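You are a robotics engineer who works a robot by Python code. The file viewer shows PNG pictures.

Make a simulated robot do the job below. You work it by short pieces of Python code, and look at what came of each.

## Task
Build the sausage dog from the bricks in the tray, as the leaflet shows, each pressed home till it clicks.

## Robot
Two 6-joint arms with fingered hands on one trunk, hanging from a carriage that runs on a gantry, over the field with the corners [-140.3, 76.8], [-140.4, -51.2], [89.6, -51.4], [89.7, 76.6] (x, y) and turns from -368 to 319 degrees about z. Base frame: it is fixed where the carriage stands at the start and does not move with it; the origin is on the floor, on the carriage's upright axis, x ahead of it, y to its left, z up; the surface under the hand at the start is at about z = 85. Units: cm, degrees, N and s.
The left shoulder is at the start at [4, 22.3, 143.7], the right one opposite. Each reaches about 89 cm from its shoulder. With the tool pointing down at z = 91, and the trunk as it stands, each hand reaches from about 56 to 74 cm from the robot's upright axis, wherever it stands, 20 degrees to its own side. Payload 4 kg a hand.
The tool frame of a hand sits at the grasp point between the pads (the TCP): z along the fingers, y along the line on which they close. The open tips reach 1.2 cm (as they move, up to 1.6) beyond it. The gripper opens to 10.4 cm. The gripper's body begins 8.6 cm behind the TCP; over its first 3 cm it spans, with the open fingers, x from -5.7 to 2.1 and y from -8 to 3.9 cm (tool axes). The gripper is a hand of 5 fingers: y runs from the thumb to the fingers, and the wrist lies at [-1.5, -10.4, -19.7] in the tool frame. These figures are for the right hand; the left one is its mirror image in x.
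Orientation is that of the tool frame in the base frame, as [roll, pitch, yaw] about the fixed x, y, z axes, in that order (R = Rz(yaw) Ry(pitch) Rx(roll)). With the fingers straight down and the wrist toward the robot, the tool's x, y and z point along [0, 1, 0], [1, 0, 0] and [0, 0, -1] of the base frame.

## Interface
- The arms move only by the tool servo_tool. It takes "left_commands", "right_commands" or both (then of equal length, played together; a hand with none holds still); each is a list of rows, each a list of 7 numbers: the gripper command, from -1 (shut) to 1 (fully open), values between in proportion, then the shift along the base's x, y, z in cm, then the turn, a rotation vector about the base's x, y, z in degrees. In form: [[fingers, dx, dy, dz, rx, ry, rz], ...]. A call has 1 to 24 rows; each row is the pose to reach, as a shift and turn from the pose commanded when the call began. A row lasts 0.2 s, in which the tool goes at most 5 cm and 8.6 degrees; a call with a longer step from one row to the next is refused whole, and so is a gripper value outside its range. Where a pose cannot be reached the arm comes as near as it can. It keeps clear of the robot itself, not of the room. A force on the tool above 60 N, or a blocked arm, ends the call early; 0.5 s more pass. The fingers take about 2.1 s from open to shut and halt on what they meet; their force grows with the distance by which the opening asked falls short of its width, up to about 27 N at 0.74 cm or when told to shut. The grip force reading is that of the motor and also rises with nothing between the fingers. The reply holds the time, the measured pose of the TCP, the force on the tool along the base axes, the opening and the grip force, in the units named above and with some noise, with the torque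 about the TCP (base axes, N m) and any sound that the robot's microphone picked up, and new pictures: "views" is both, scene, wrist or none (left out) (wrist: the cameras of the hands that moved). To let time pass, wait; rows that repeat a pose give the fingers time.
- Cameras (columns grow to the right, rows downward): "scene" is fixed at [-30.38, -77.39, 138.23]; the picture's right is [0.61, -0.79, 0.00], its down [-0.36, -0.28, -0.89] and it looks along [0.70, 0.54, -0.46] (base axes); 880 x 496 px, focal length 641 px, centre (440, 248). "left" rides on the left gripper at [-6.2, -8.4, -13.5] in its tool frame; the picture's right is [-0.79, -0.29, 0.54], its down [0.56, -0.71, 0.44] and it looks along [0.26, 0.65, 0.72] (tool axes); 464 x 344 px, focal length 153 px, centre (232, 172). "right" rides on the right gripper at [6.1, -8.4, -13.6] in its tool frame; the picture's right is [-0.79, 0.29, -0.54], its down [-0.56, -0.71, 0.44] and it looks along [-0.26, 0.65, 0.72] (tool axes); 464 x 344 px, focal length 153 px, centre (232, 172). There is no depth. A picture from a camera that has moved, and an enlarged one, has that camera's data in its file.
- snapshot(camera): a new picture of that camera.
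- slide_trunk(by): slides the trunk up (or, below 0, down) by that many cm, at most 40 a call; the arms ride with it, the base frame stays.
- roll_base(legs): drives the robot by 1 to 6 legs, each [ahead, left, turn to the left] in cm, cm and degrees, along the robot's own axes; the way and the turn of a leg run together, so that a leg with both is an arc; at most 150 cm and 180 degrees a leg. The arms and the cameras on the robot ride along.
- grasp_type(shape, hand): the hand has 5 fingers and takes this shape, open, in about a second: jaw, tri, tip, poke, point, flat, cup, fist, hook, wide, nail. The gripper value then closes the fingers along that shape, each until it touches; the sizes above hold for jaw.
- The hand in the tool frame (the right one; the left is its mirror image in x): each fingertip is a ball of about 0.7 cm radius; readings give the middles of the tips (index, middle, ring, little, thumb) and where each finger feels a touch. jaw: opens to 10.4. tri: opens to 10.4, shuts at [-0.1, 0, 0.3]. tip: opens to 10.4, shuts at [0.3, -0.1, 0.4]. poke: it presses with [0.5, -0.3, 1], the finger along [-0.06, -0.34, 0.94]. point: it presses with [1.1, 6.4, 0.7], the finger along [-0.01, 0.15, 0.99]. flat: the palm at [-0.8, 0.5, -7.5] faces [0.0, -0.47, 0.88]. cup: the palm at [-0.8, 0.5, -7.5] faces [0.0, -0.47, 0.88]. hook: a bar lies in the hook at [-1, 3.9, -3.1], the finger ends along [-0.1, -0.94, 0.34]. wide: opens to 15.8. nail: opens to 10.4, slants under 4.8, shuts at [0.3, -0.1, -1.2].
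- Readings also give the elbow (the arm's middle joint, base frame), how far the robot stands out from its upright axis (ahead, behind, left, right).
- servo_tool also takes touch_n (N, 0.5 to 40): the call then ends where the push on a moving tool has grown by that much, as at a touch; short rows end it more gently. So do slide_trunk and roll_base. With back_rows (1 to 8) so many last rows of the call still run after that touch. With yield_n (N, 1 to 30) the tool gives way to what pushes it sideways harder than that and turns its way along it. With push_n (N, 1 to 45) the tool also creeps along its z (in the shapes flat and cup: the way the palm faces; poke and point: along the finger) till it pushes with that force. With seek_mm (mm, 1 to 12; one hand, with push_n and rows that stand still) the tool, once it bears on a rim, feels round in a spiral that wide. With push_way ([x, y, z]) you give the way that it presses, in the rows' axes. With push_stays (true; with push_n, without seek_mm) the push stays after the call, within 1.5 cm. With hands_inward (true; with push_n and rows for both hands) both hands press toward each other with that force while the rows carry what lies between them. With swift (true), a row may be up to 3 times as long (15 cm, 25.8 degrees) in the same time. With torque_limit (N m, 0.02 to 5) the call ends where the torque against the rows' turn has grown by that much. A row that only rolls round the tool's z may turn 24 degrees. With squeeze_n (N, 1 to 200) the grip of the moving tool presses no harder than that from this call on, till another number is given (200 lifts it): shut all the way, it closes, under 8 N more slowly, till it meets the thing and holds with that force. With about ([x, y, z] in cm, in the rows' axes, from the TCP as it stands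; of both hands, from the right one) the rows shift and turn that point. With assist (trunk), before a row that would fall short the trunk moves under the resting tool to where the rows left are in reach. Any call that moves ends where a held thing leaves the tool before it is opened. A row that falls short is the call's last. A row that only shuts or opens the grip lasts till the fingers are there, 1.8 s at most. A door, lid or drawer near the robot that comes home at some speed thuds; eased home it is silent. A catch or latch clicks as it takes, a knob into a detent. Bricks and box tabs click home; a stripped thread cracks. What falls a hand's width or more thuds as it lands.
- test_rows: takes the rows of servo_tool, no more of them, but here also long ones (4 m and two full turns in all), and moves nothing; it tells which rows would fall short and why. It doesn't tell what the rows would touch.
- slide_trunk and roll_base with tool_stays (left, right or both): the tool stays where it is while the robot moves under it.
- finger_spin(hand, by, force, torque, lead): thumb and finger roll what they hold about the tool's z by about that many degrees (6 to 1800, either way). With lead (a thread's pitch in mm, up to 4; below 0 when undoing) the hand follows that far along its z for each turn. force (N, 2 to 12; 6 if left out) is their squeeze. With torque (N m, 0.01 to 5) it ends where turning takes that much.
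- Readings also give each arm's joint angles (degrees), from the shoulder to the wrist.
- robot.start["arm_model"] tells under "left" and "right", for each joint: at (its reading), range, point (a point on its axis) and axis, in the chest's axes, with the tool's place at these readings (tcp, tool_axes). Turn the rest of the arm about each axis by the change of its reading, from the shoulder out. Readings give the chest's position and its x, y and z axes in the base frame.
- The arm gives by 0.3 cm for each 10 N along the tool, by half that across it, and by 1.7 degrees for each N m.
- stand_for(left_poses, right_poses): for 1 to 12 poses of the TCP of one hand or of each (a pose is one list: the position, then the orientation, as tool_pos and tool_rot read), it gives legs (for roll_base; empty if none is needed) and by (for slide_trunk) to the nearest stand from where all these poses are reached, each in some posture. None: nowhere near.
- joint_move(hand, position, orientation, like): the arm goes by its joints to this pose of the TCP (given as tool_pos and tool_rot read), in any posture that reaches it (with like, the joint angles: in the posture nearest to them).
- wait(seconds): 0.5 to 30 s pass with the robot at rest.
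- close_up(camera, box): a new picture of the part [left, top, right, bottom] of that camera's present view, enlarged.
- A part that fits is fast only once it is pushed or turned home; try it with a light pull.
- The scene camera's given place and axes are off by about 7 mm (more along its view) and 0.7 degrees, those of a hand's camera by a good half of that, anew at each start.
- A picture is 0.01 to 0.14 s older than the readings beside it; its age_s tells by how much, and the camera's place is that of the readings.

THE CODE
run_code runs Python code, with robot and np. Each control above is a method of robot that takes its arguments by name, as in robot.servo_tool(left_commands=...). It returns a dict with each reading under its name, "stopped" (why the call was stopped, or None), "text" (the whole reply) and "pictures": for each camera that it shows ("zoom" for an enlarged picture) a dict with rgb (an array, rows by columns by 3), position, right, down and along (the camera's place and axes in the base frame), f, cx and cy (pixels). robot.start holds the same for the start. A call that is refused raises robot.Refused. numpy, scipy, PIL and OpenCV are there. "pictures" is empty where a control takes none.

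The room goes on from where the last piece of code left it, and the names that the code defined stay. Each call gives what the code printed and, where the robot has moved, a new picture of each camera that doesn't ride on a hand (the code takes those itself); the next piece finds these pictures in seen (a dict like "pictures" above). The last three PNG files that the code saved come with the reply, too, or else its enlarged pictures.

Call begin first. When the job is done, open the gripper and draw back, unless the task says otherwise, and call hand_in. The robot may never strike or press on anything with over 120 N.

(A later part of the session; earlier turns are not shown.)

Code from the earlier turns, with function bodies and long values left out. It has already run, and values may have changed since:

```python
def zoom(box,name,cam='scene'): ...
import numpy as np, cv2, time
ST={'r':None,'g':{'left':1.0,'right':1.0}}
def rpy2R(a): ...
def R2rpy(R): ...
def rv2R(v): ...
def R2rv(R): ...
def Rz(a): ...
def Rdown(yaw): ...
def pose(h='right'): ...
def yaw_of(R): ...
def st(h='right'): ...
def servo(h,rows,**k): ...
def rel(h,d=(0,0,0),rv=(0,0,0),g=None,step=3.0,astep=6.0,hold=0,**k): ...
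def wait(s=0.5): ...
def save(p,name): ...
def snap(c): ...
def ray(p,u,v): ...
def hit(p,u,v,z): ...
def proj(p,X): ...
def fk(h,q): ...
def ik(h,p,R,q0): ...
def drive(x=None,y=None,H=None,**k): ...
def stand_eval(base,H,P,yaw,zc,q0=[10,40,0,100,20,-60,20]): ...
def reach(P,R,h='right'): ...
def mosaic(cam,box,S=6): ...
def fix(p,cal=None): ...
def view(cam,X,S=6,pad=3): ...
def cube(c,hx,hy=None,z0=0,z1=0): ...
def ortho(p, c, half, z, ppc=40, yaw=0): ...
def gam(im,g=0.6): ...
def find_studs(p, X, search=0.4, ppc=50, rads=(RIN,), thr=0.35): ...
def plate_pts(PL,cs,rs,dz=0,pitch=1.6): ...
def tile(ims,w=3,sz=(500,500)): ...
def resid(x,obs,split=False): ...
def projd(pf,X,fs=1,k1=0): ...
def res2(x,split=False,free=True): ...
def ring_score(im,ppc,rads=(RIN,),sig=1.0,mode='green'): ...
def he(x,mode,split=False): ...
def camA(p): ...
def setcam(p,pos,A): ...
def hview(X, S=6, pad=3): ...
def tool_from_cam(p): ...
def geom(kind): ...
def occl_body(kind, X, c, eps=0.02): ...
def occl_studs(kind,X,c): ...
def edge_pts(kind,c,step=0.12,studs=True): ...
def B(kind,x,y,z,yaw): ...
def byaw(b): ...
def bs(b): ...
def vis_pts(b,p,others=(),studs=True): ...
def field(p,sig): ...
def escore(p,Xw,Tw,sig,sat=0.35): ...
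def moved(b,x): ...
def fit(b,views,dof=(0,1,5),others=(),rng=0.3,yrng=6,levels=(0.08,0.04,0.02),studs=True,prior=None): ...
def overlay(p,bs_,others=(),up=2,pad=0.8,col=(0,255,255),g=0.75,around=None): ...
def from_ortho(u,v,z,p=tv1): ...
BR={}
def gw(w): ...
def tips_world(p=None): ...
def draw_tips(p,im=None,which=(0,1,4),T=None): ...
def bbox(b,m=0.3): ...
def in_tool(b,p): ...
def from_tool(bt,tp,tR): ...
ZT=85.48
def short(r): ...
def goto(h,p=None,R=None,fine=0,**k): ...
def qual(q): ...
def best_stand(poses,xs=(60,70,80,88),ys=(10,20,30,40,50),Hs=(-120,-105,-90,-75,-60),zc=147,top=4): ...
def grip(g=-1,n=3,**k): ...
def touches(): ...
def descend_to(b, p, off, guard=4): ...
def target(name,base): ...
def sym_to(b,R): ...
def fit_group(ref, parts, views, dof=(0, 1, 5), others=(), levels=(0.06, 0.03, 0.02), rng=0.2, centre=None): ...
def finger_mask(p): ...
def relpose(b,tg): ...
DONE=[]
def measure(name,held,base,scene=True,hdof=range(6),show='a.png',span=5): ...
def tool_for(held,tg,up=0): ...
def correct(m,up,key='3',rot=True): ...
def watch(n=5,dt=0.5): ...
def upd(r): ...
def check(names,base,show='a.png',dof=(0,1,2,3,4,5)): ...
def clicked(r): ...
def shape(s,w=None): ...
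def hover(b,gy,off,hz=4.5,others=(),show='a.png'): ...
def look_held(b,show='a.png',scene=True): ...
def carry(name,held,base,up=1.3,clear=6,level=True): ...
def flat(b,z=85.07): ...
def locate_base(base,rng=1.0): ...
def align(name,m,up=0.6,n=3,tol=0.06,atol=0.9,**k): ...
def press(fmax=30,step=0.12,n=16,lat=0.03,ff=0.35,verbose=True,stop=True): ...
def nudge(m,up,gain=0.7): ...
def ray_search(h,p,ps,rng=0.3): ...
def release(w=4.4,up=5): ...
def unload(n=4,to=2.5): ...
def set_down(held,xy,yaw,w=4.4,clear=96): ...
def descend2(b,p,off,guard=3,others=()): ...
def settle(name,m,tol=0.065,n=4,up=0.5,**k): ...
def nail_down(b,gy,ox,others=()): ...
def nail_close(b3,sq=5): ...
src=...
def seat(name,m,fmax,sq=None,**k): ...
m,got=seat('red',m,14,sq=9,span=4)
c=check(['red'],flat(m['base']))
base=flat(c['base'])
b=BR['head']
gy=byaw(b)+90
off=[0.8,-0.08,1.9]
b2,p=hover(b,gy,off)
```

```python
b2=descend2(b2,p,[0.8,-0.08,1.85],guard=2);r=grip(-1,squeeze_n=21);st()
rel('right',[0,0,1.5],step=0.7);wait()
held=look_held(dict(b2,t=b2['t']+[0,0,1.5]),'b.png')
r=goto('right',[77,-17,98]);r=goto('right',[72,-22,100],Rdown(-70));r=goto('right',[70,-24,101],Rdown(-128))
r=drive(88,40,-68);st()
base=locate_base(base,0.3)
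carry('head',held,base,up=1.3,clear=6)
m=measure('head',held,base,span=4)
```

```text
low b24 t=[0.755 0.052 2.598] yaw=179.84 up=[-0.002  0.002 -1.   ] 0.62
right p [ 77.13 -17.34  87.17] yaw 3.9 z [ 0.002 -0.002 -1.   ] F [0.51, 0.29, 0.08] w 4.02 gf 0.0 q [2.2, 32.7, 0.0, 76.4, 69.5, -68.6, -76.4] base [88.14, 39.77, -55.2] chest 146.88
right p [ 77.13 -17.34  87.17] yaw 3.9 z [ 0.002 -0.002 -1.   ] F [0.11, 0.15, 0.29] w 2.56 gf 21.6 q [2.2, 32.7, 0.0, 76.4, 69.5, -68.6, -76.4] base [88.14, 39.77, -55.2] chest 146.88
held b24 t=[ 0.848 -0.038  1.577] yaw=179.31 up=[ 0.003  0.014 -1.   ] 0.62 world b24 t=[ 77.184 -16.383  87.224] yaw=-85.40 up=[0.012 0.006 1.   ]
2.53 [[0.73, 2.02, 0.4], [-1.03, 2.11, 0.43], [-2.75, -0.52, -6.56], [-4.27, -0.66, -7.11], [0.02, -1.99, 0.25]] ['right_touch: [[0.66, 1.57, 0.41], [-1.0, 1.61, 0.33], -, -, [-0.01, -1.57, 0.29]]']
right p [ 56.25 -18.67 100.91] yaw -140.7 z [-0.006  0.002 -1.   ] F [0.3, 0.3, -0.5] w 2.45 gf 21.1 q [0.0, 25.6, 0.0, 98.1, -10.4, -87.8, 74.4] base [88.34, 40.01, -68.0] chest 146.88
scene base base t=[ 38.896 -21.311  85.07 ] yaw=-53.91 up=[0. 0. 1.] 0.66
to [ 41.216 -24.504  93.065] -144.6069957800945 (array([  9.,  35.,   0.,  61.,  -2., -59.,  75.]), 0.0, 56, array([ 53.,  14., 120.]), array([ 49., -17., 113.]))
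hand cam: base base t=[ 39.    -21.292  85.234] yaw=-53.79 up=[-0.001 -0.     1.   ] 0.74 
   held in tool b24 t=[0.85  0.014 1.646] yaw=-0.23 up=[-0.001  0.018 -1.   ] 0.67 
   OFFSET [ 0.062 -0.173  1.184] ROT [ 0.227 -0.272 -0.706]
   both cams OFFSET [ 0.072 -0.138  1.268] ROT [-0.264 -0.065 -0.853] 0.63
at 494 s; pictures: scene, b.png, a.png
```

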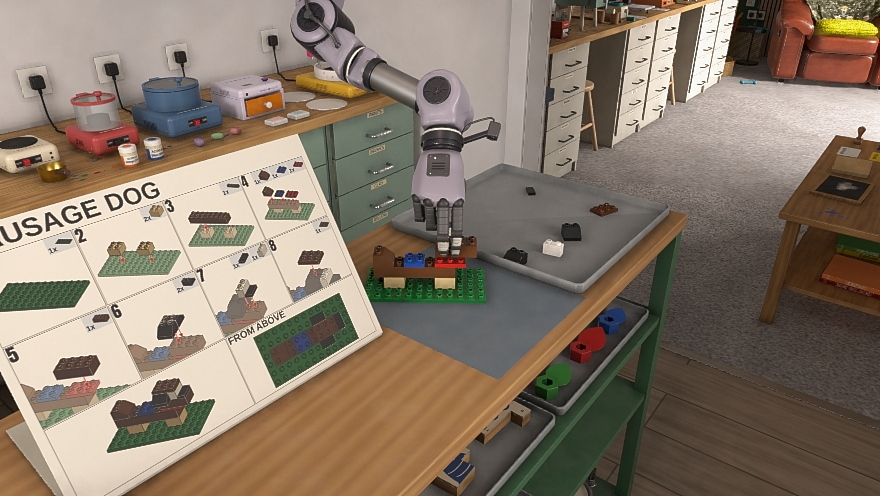

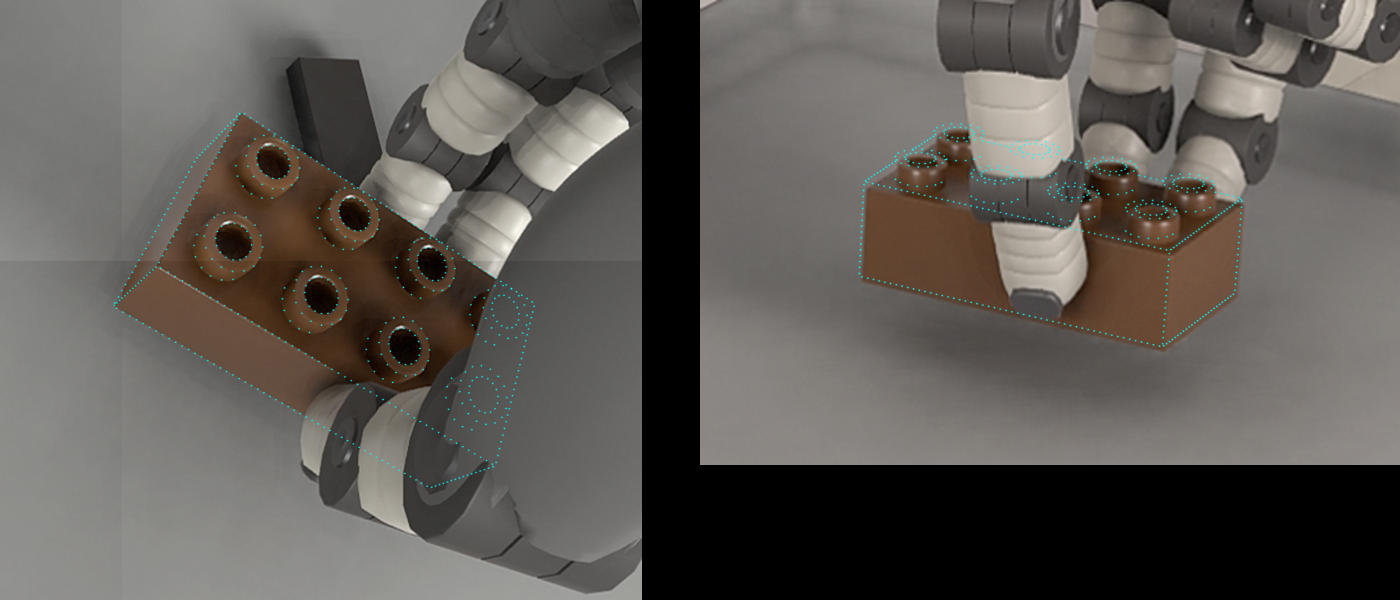

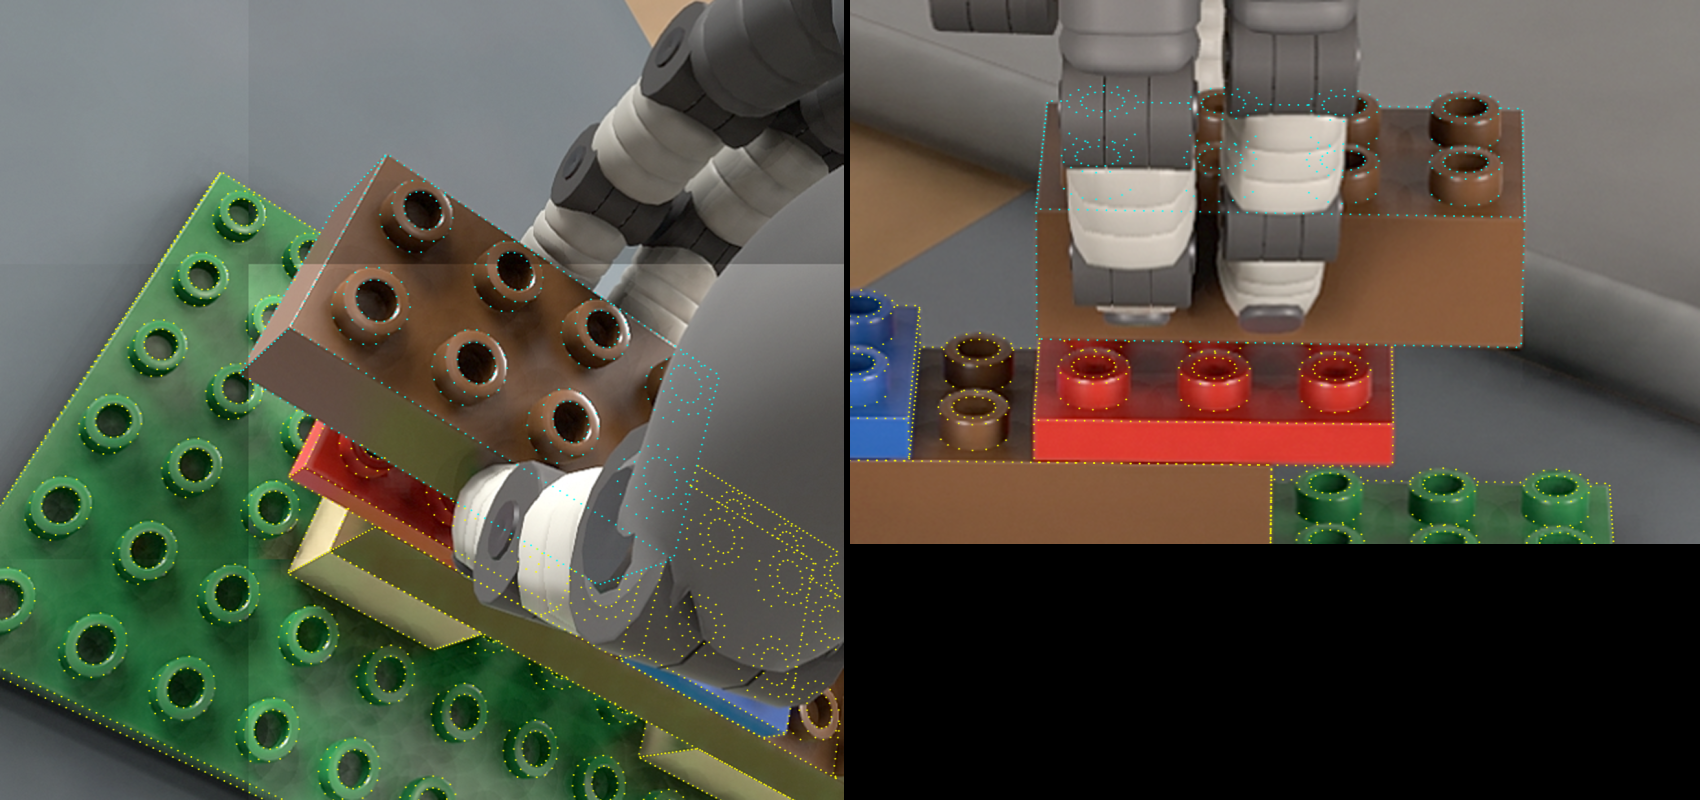

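```python
m,ok=settle('head',m,tol=0.04,span=4,up=0.5,n=6);print(ok)
if ok: m,got=seat('head',m,20,span=4)
```

```text
hand cam: base base t=[ 39.047 -21.317  85.16 ] yaw=-53.81 up=[-0.001 -0.     1.   ] 0.74 
   held in tool b24 t=[0.848 0.009 1.631] yaw=-0.24 up=[ 0.     0.017 -1.   ] 0.67 
   OFFSET [-0.034 -0.127  0.361] ROT [0.176 0.123 0.108]
   both cams OFFSET [-0.02  -0.088  0.434] ROT [-0.112  0.132  0.086] 0.63
hand cam: base base t=[ 39.002 -21.267  85.164] yaw=-53.84 up=[-0.001 -0.001  1.   ] 0.75 
   held in tool b24 t=[0.85  0.014 1.647] yaw=-0.24 up=[-0.001  0.018 -1.   ] 0.68 
   OFFSET [-0.036 -0.128  0.433] ROT [0.228 0.042 0.108]
   both cams OFFSET [-0.02  -0.088  0.525] ROT [-0.278  0.137  0.04 ] 0.64
hand cam: base base t=[ 38.959 -21.273  85.138] yaw=-53.78 up=[-0.003 -0.     1.   ] 0.75 
   held in tool b24 t=[0.85  0.009 1.641] yaw=-0.21 up=[-0.001  0.019 -1.   ] 0.68 
   OFFSET [-0.037 -0.02   0.435] ROT [0.272 0.05  0.073]
   both cams OFFSET [-0.02   0.018  0.522] ROT [-0.173  0.116  0.034] 0.64
True
   [41.16, -24.48, 92.28] [-0.39 -0.06  0.06] 2.44
   [41.39, -24.46, 92.19] [-0.72 -0.09  0.97] 2.44
   [41.38, -24.47, 92.14] [0.52 0.69 2.66] 2.45
hand cam: base base t=[ 39.059 -21.245  85.145] yaw=-53.89 up=[-0.001 -0.     1.   ] 0.75 
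   held in tool b24 t=[0.859 0.    1.619] yaw=0.15 up=[-0.001  0.016 -1.   ] 0.67 
   OFFSET [-0.011 -0.031  0.267] ROT [ 0.111  0.004 -0.079]
   both cams OFFSET [0.002 0.003 0.353] ROT [-0.317  0.115 -0.04 ] 0.63
   [41.43, -24.56, 92.18] [-0.25 -0.16  3.66] 2.45
   [41.43, -24.57, 92.16] [ 0.45 -0.14  5.65] 2.46
   [41.41, -24.57, 92.13] [1.27 0.3  7.37] 2.48
   [41.26, -24.48, 91.97] [ 0.81 -0.61  9.23] 2.48
   [41.27, -24.47, 91.95] [-0.04 -0.52  9.78] 2.49
   [41.22, -24.57, 91.88] [ 0.28 -0.92 11.64] 2.61
   [41.19, -24.58, 91.84] [ 1.04  0.03 14.23] 2.66
   [41.44, -24.67, 91.94] [-0.32  0.48 15.44] 2.66
   [41.42, -24.6, 91.78] [-1.84 -2.22 12.82] 2.62
   [41.42, -24.6, 91.78] [-2.12 -1.9  12.87] 2.62
  >> heard: click
   [41.42, -24.61, 91.58] [-0.97  0.06 15.44] 2.64
click True ['right_touch: [[0.64, 1.67, 0.46], [-1.04, 1.64, 0.29], -, -, [0.01, -1.7, 0.33]]']
hand cam: base base t=[ 39.109 -21.354  85.092] yaw=-53.97 up=[-0.001 -0.001  1.   ] 0.74 
   held in tool b24 t=[ 0.851 -0.028  1.47 ] yaw=0.16 up=[-0.002  0.013 -1.   ] 0.67 
   OFFSET [-0.014 -0.026 -0.053] ROT [-0.543 -0.198  0.028]
   both cams OFFSET [0.004 0.011 0.021] ROT [-0.785 -0.2    0.135] 0.62
at 510 s; pictures: scene, a.png
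```

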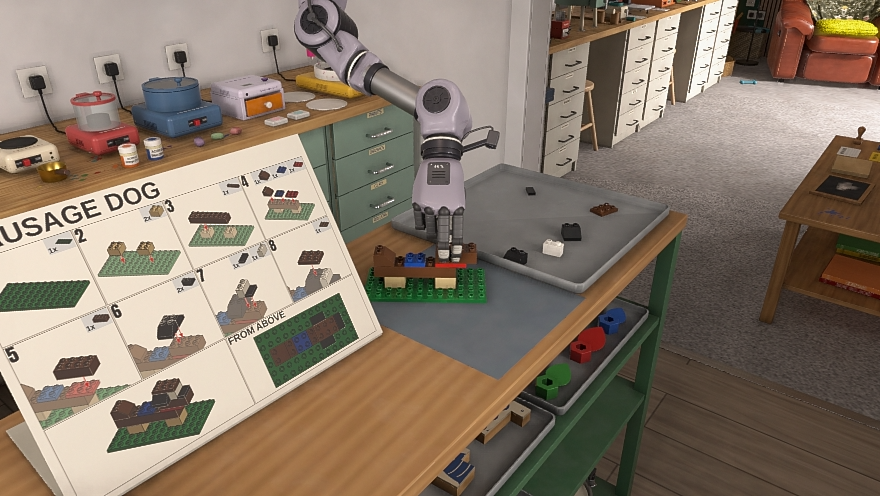

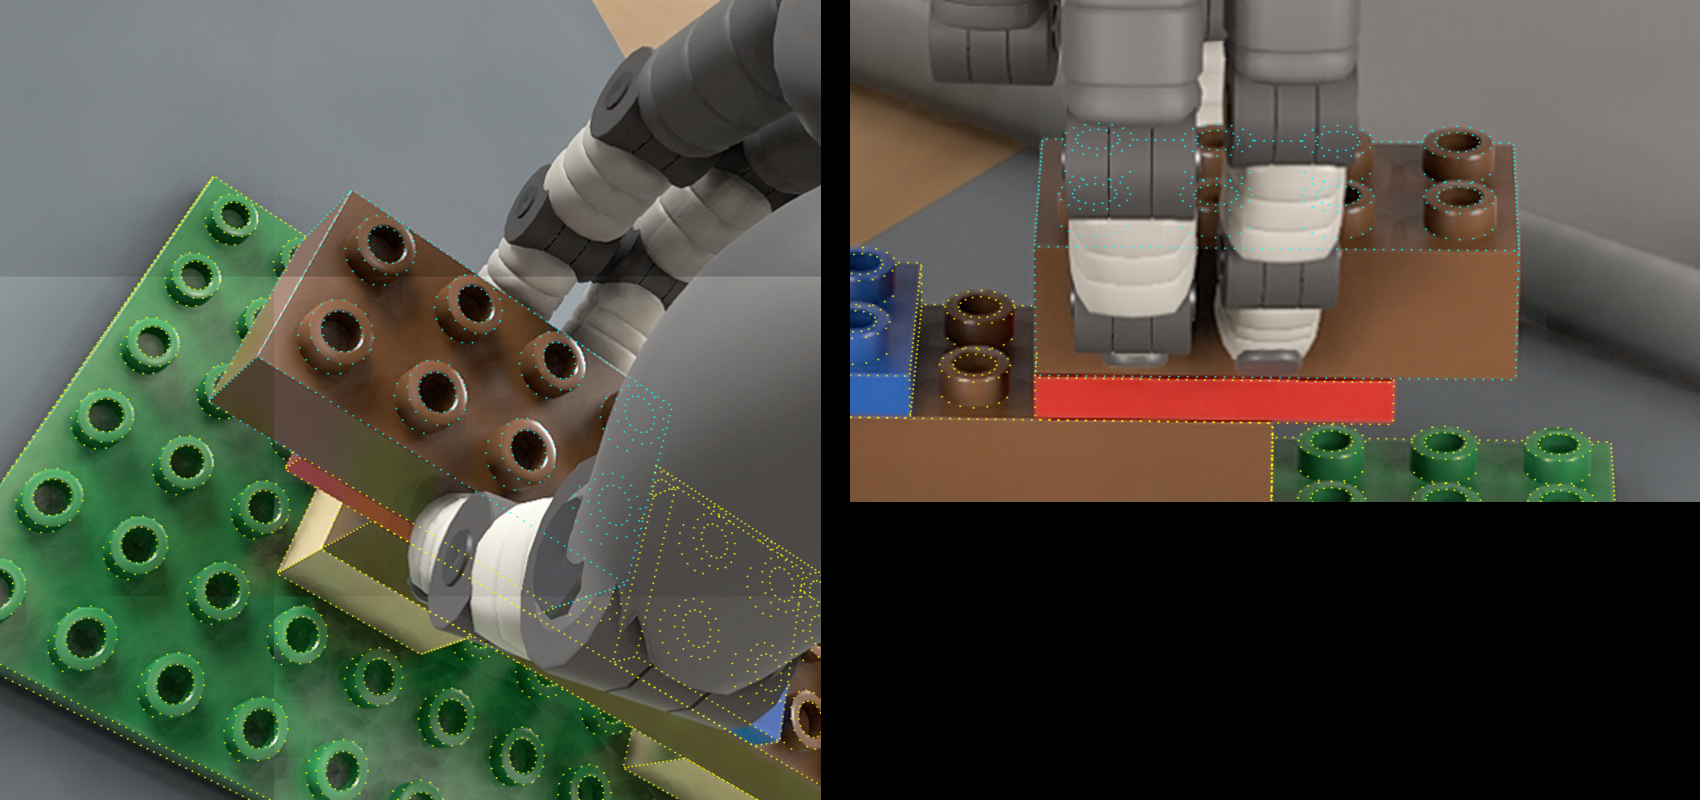

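```python
press(18,n=2,stop=False);release(w=4.3,up=7)
c=check(['head'],flat(m['base']));DONE.append('head');base=flat(c['base'])
b=BR['ear2'];gy=byaw(b)+90;tg=target('earA',base)
PS=[(b['t']+[0,0,1.9],gy),(b['t']+[0,0,12],gy),(tg['t']+[0,0,1.8],-52),(tg['t']+[0,0,8],-52),(BR['ear1']['t']+[0,0,1.9],-93)]
for x in best_stand(PS,xs=(80,88),ys=(15,22,30),Hs=(-100,-90,-80,-72),top=6):
    print(x[:4],x[4][0],x[4][2],stand_eval(x[1:3],x[3],PS[2][0],-52,147)[3:])
```

```text
[41.42, -24.6, 91.55] [-0.32 -0.77 17.54] 2.64
   [41.28, -24.46, 91.51] [-0.05  1.21 21.07] 2.64
base base t=[ 39.212 -21.244  85.074] yaw=-53.68 up=[-0.005 -0.001  1.   ] 0.69
head OFFSET [0.012 0.005 0.027] ROT [-0.537  0.094  0.048] 0.65
(np.float64(12.0), 88, 30, -72) [ 13.  18.   0.  69.  37. -51. -34.] [ -8.  57.   0.  69.  94. -45. -57.] (array([ 41.,  10., 128.]), array([ 32., -17., 114.]))
(np.float64(9.0), 88, 22, -80) [  6.   9.   0.  81.  30. -56. -36.] [-14.  56.   0.  83.  87. -44. -50.] (array([ 38.,  11., 128.]), array([ 32., -17., 114.]))
(np.float64(9.0), 88, 30, -80) [ 23.   9.   0.  59.  33. -52. -42.] [ 10.  45.   0.  64.  76. -58. -58.] (array([ 44.,  11., 124.]), array([ 32., -17., 114.]))
(np.float64(8.0), 80, 30, -72) [ 16.   8.   0.  68.  25. -51. -30.] [-12.  53.   0.  85.  76. -42. -37.] (array([ 34.,  12., 126.]), array([ 32., -17., 114.]))
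(np.float64(0.0), 80, 30, -80) [ 24.   0.   0.  58.  22. -50. -37.] [  4.  39.   0.  79.  64. -57. -43.] (array([ 38.,  13., 121.]), array([ 32., -17., 114.]))
(np.float64(-1.0), 88, 22, -90) [ 16.  -1.   0.  71.  25. -58. -46.] [  7.  39.   0.  76.  68. -63. -55.] (array([ 44.,  12., 121.]), array([ 32., -17., 114.]))
at 521 s; pictures: scene, a.png
```

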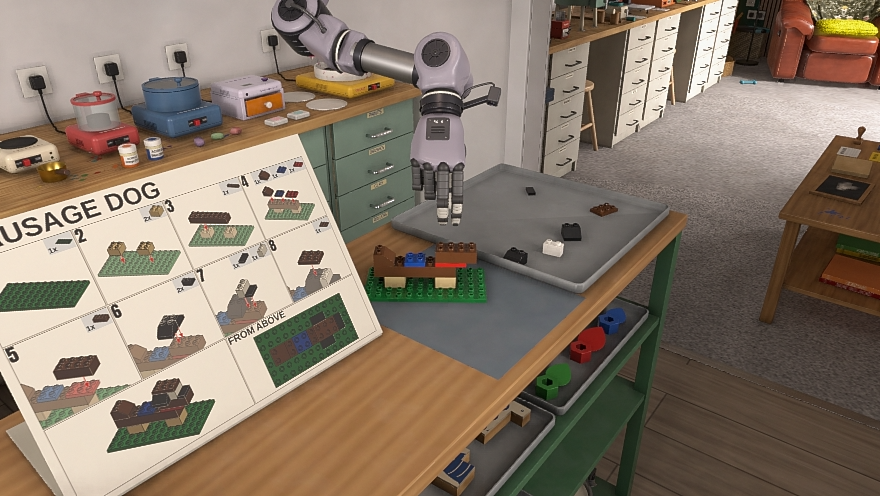

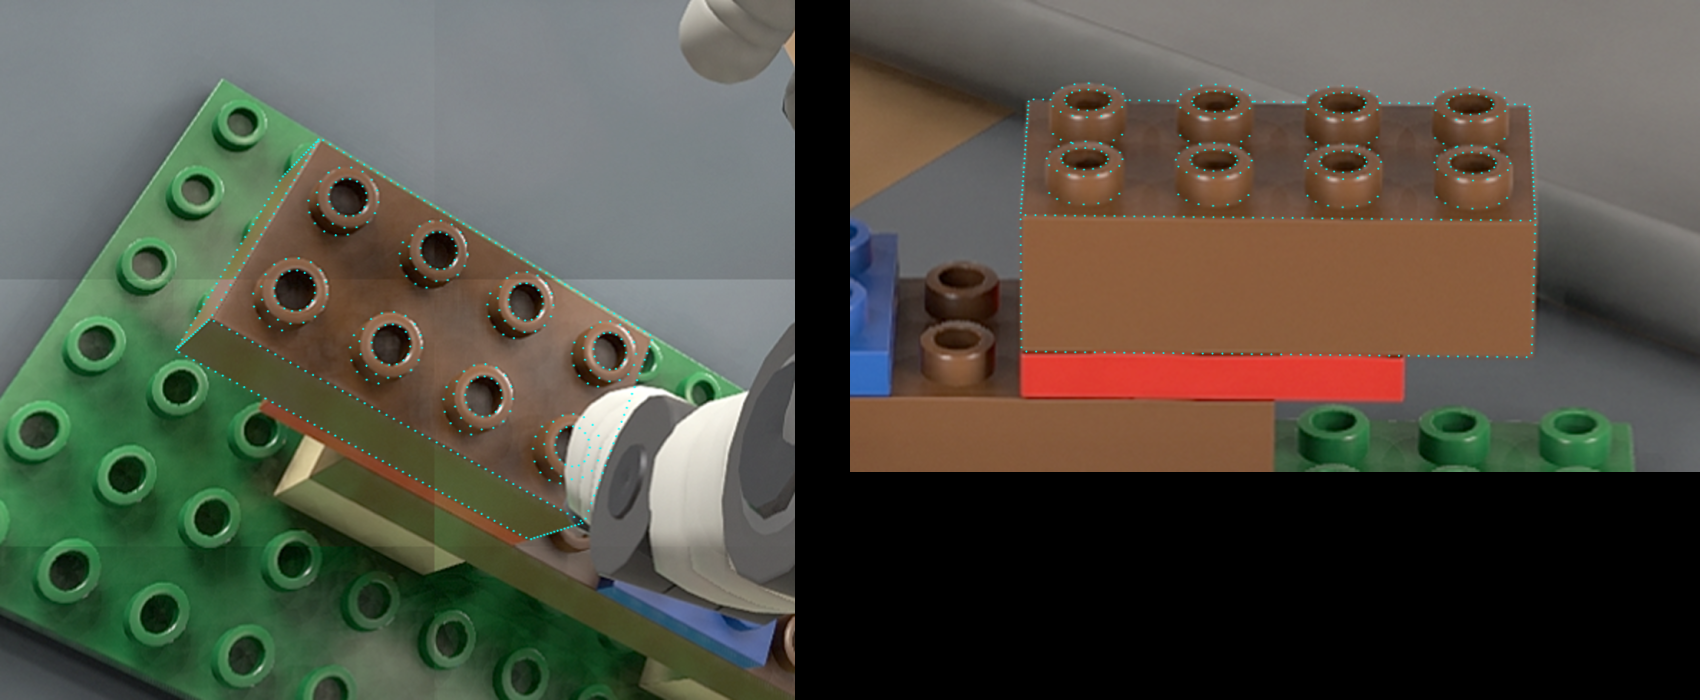

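```python
r=goto('right',[48,-22,101],Rdown(-140));r=goto('right',[60,-18,101],Rdown(-85));shape('tip',4.1)
r=drive(88,30,-78);st()
off=[-0.35,-0.05,1.88]
b2,p=hover(b,gy,off);st()
```

```text
right p [ 49.94 -22.24 100.98] yaw -95.1 z [-0.001  0.004 -1.   ] F [-0.3, -0.1, -0.4] w 4.13 gf 0.1 q [-12.4, 39.5, 0.0, 107.8, 19.3, -59.3, 32.8] base [87.69, 29.6, -78.6] chest 146.87
sl t=[ 68.31  -31.959  85.695] yaw=-142.11 up=[0. 0. 1.] 0.62 | in tool sl t=[-0.409 -0.027  4.209] yaw=179.83 up=[ 0.    -0.001 -1.   ]
right p [ 68.66 -31.73  89.92] yaw -52.3 z [-0.001  0.001 -1.   ] F [-0.26, -0.02, 0.01] w 4.13 gf 0.0 q [18.4, 10.6, 0.0, 69.6, 31.0, -57.1, -36.4] base [87.69, 29.57, -78.6] chest 146.87
at 533 s; pictures: scene, a.png
```

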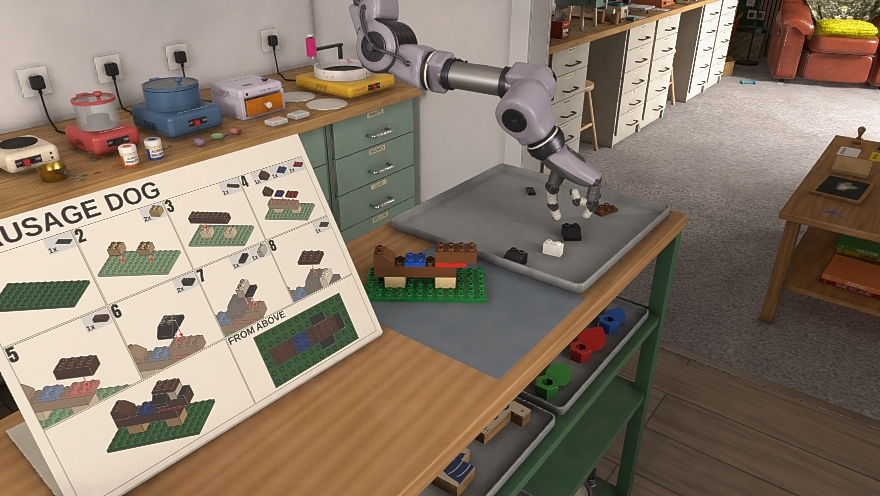

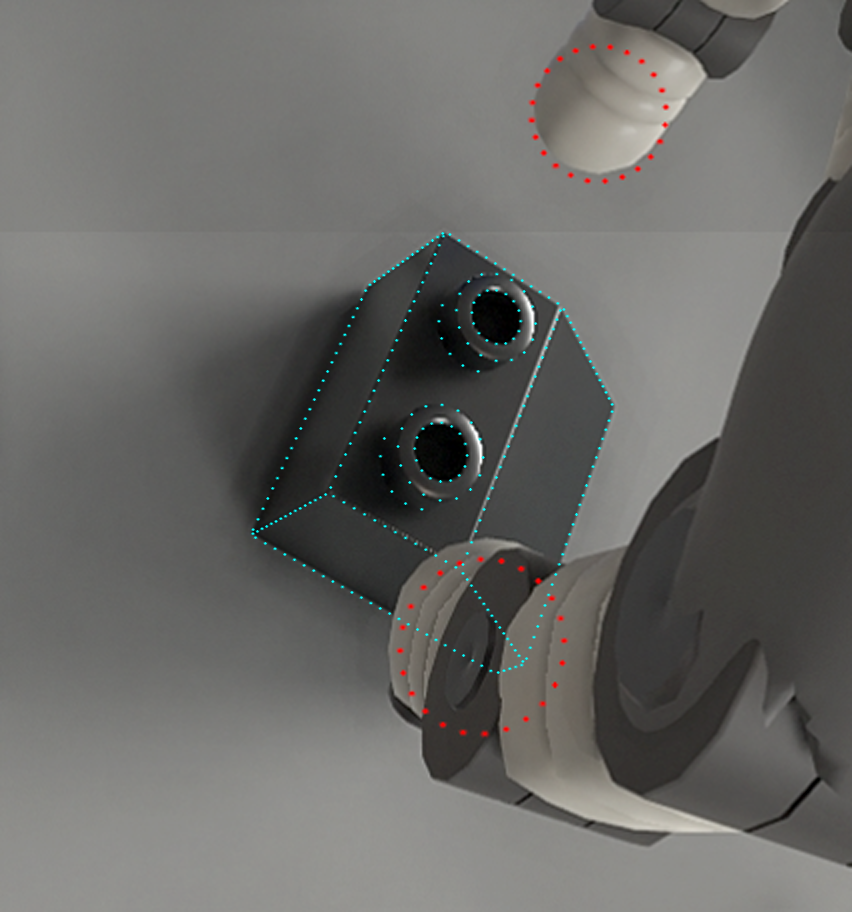

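```python
b2=fit(flat(b2,ZT),[p],rng=0.2,yrng=0);print(bs(b2))
b2=descend2(b2,p,[-0.45,-0.05,1.92]);r=grip(-1,squeeze_n=13);st()
rel('right',[0,0,2],step=0.7);wait()
def look2(b,show='b.png'):
    p=hview(bbox(b,1.5));p['mask']=finger_mask(p);b3=fit(b,[p],dof=range(6),rng=0.2,yrng=3)
    ps=view('scene',bbox(b3,2));ps['mask']=finger_mask(ps,0.8);ht=in_tool(b3,p)
    print('held',bs(ht),'%.2f'%b3['score'],ST['r']['right_gripper_width'],touches())
    save(tile([overlay(p,b3,pad=2,g=0.55),overlay(ps,b3,pad=2,up=3,g=0.55)],2,(700,600)),show);return ht
held=look2(dict(b2,t=b2['t']+[0,0,2]))
base=locate_base(base,0.3)
tg=target('earA',base);P,R=tool_for(held,tg,1.3);print(P,yaw_of(R),R[:,2],reach(P,R))
```

```text
sl t=[ 68.328 -32.094  85.48 ] yaw=-141.72 up=[0. 0. 1.]
low sl t=[-0.457  0.05   2.515] yaw=179.14 up=[-0.001 -0.002 -1.   ] 0.58
right p [ 68.57 -32.01  87.36] yaw -52.3 z [-0.001  0.001 -1.   ] F [-0.27, -0.12, -0.11] w 4.13 gf 0.0 q [20.2, 10.0, 0.0, 62.9, 32.2, -52.9, -39.6] base [87.69, 29.57, -78.6] chest 146.87
right p [ 68.56 -32.    87.35] yaw -52.3 z [-0.001  0.001 -1.   ] F [-0.13, -0.09, 0.2] w 2.8 gf 13.2 q [20.2, 10.0, 0.0, 62.8, 32.2, -52.9, -39.6] base [87.69, 29.57, -78.6] chest 146.87
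held sl t=[-0.454 -0.056  1.856] yaw=174.76 up=[ 0.006 -0.016 -1.   ] 0.67 2.69 ['right_touch: [[0.69, 1.44, 0.43], -, -, -, [-0.08, -1.71, 0.29]]']
scene base base t=[ 39.072 -21.266  85.07 ] yaw=-53.72 up=[0. 0. 1.] 0.66
[ 40.1   -24.637  95.267] -58.96640706523937 [-0.003  0.016 -1.   ] (array([  1.,  49.,   0.,  75.,  74., -51., -41.]), 0.0, 64, array([ 42.,  13., 124.]), array([ 33., -17., 115.]))
at 541 s; pictures: scene, b.png
```

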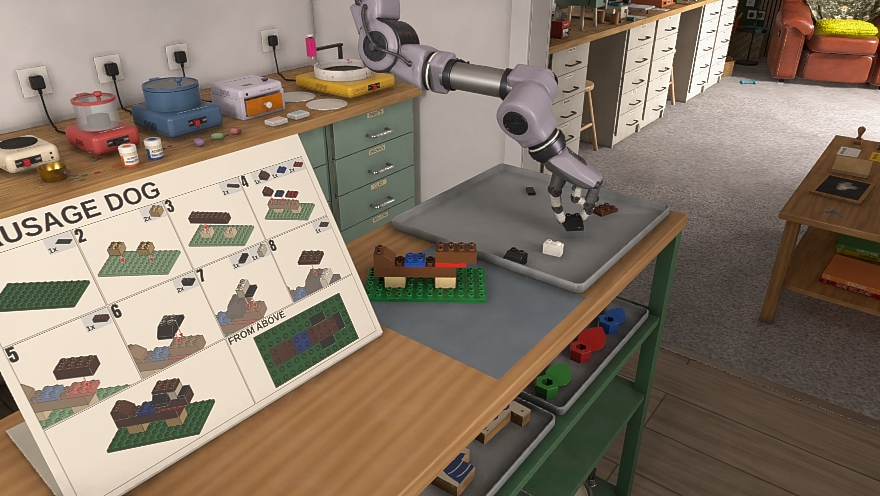

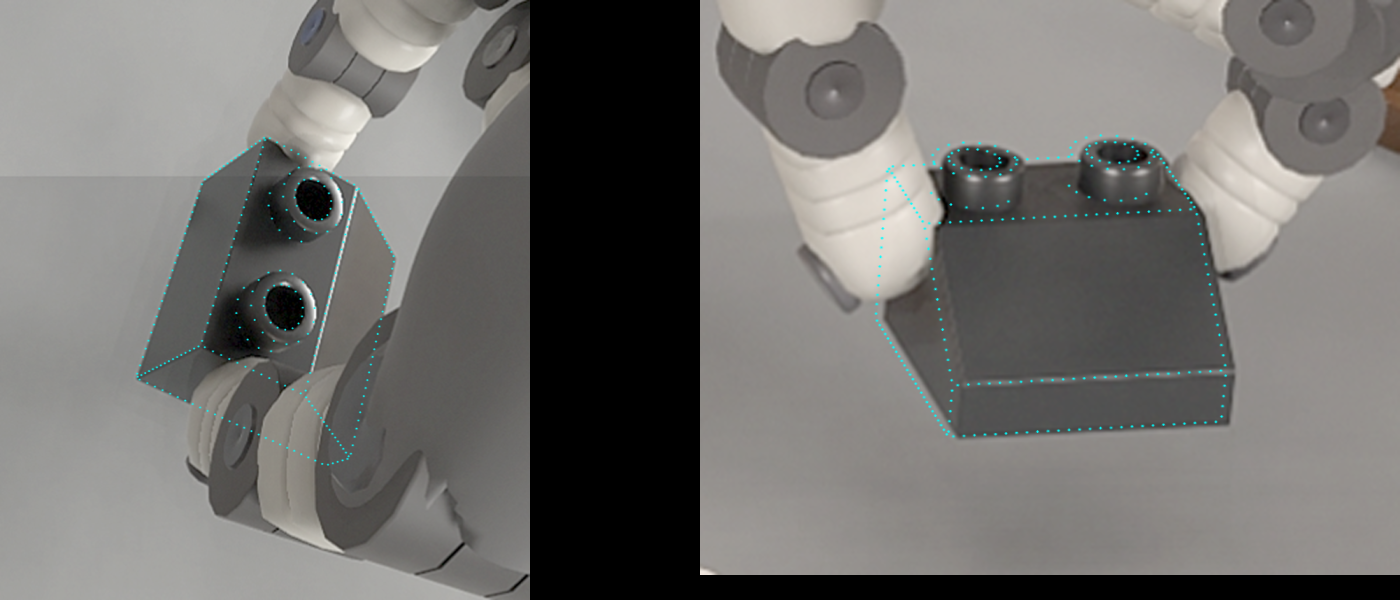

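```python
r=goto('right',[68,-32,101],step=2);r=goto('right',P+[4,0,6],R,step=2);r=goto('right',P+[0,0,3],R,step=1,touch_n=3);st();print(ST['r']['right_elbow'])
p=snap('right');save(cv2.resize(p['rgb'],None,fx=2,fy=2),'a.png')
```

```text
right p [ 39.97 -24.47  98.35] yaw -58.9 z [-0.004  0.014 -1.   ] F [0.2, 0.1, -0.1] w 2.49 gf 13.0 q [-3.0, 54.1, 0.0, 80.8, 75.5, -50.5, -35.8] base [87.69, 29.57, -78.6] chest 146.87
[39.58, 13.88, 126.74]
at 548 s; pictures: scene, a.png
```

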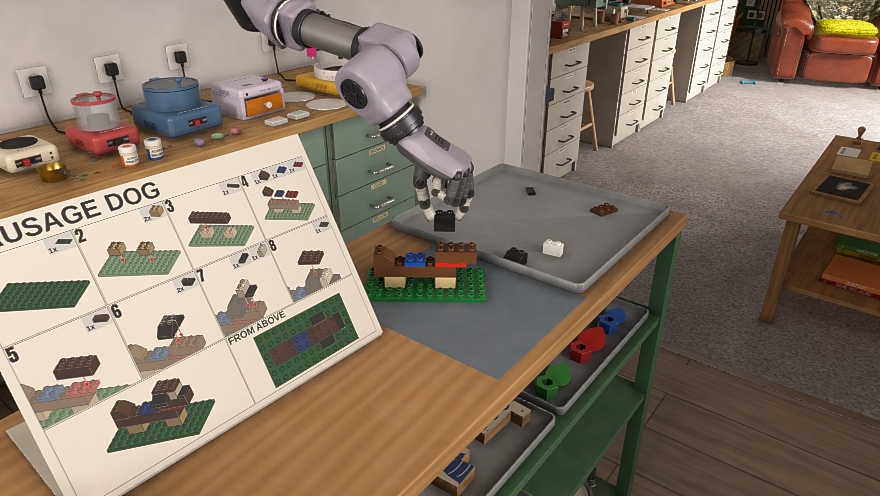

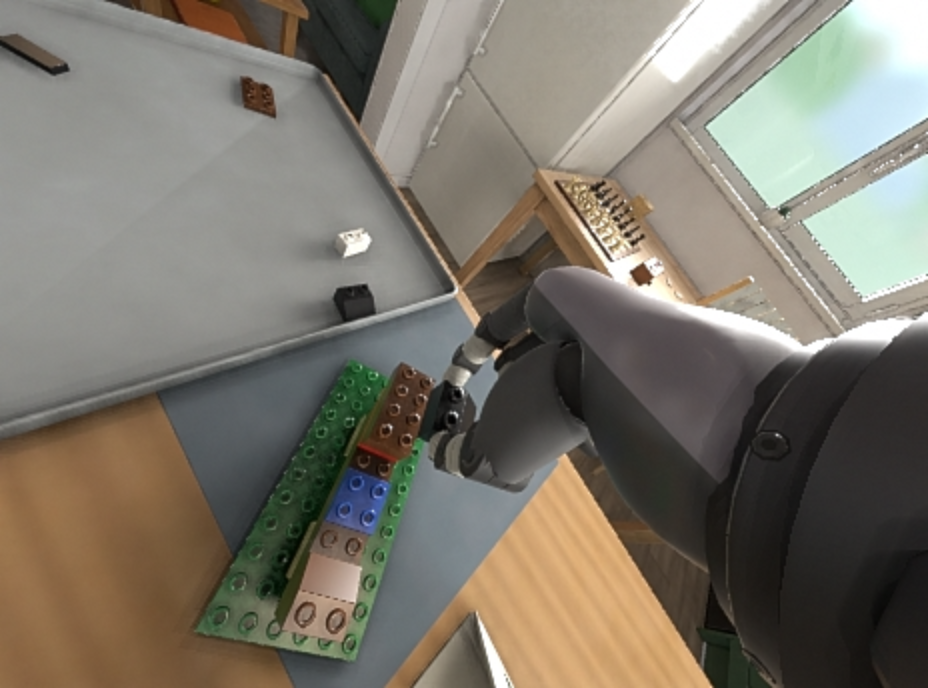

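```python
wait();held=look2(from_tool(held,*pose()))
P,R=tool_for(held,target('earA',base),1.3);goto('right',P,R,step=1,touch_n=3);wait();st()
m=measure('earA',held,base,span=4)
```

```text
held sl t=[-0.436 -0.026  1.947] yaw=174.86 up=[ 0.007  0.006 -1.   ] 0.63 2.54 ['right_touch: [[0.7, 1.4, 0.47], -, -, -, [0.01, -1.73, 0.35]]']
right p [ 40.25 -24.62  94.93] yaw -59.0 z [ 0.013  0.006 -1.   ] F [-0.07, -0.16, -0.1] w 2.54 gf 13.0 q [0.5, 49.6, 0.0, 73.9, 75.9, -50.6, -42.7] base [87.69, 29.57, -78.6] chest 146.87
hand cam: base base t=[ 39.165 -21.238  85.004] yaw=-53.79 up=[ 0.002 -0.002  1.   ] 0.70 
   held in tool sl t=[-0.413 -0.123  1.839] yaw=175.18 up=[ 0.003  0.019 -1.   ] 0.58 
   OFFSET [-0.116 -0.134  1.056] ROT [-0.782  0.704 -0.391]
   both cams OFFSET [-0.125 -0.138  1.094] ROT [-0.708  0.353 -0.164] 0.57
at 551 s; pictures: scene, b.png, a.png
```

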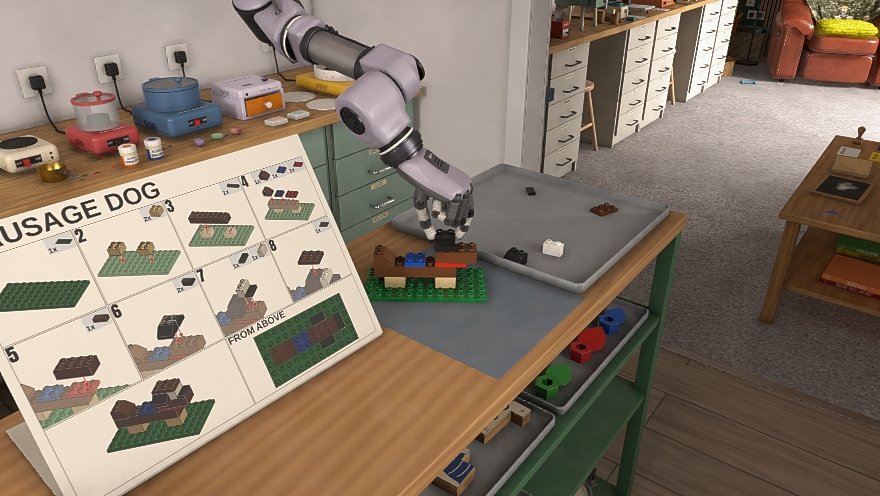

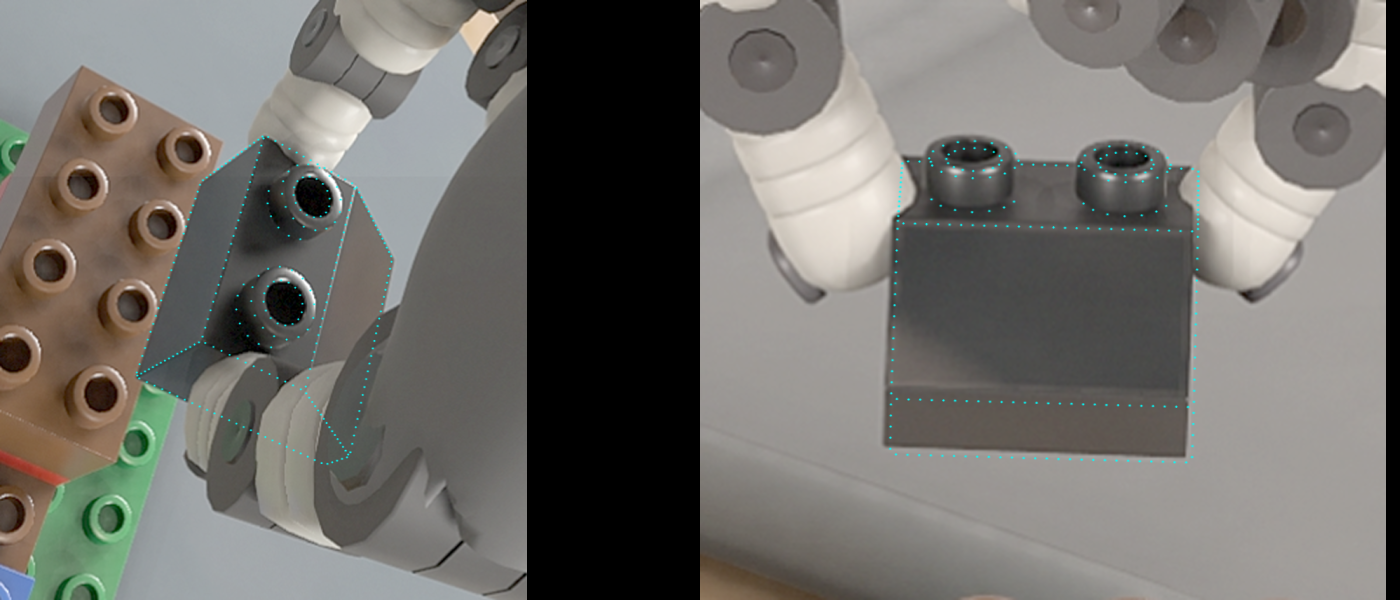

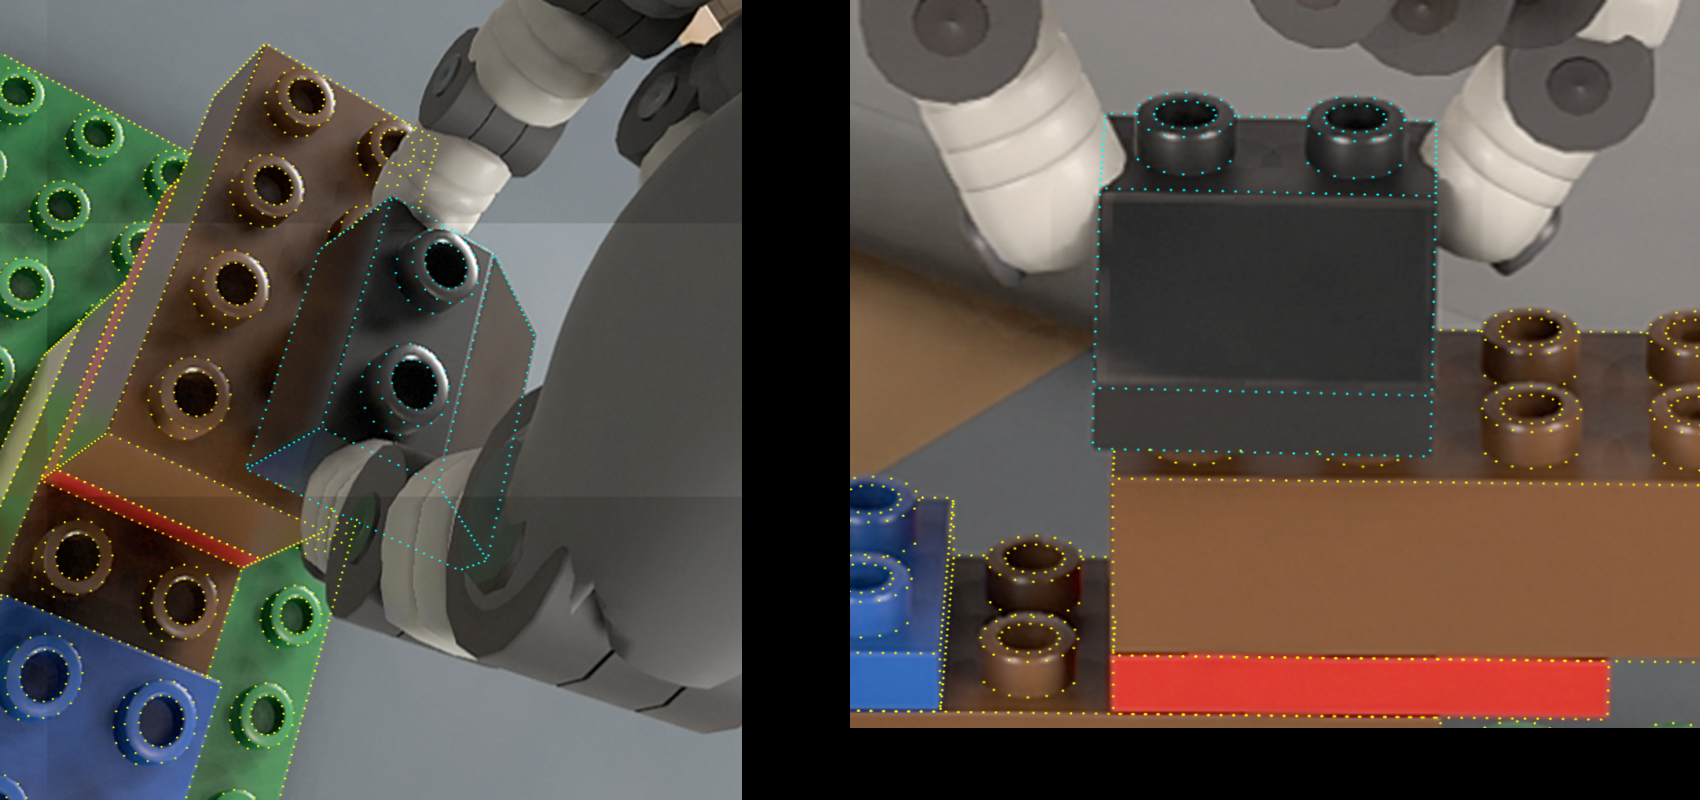

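```python
m,ok=settle('earA',m,tol=0.04,span=4,up=0.5,n=6);print(ok)
if ok: m,got=seat('earA',m,11,span=4)
```

```text
hand cam: base base t=[ 39.105 -21.19   85.129] yaw=-53.72 up=[ 0.001 -0.001  1.   ] 0.72 
   held in tool sl t=[-0.403 -0.132  1.819] yaw=175.07 up=[ 0.003  0.021 -1.   ] 0.60 
   OFFSET [ 0.029 -0.013  0.567] ROT [-0.934  0.723 -0.271]
   both cams OFFSET [0.035 0.002 0.572] ROT [-0.714  0.452 -0.027] 0.60
True
   [40.02, -24.65, 94.59] [-0.06  0.27 -0.31] 2.54
   [40.02, -24.78, 94.39] [ 0.12  0.25 -0.08] 2.54
   [40.03, -24.7, 94.34] [ 0.46 -0.63  0.67] 2.54
   [40.02, -24.69, 94.32] [-0.59  0.62  1.35] 2.51
   [40.0, -24.71, 94.31] [-0.43  0.43  2.18] 2.52
   [40.04, -24.81, 94.18] [0.15 0.06 3.9 ] 2.54
hand cam: base base t=[ 39.085 -21.295  85.164] yaw=-53.79 up=[ 0.003 -0.001  1.   ] 0.72 
   held in tool sl t=[-0.354 -0.113  1.815] yaw=175.70 up=[-0.009  0.015 -1.   ] 0.58 
   OFFSET [ 0.01  -0.017  0.226] ROT [-0.44   1.359 -0.689]
   both cams OFFSET [ 0.003 -0.033  0.257] ROT [-0.645  1.111 -0.63 ] 0.58
   [40.08, -24.78, 94.16] [ 0.78 -0.68  3.67] 2.6
   [39.99, -24.62, 93.92] [ 0.15 -1.24  4.  ] 2.6
  >> heard: click
   [40.06, -24.76, 94.09] [-1.3  -0.75  4.11] 2.64
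click True ['right_touch: [[0.7, 1.4, 0.41], -, -, -, [-0.04, -1.72, 0.33]]']
hand cam: base base t=[ 39.109 -21.229  85.233] yaw=-53.70 up=[ 0.002 -0.001  1.   ] 0.72 
   held in tool sl t=[-0.469 -0.081  1.803] yaw=174.91 up=[ 0.018  0.006 -1.   ] 0.58 
   OFFSET [ 0.027  0.032 -0.034] ROT [-0.056 -0.28  -0.087]
   both cams OFFSET [ 0.007 -0.009  0.035] ROT [-0.386 -0.785 -0.037] 0.59
at 560 s; pictures: scene, a.png
```

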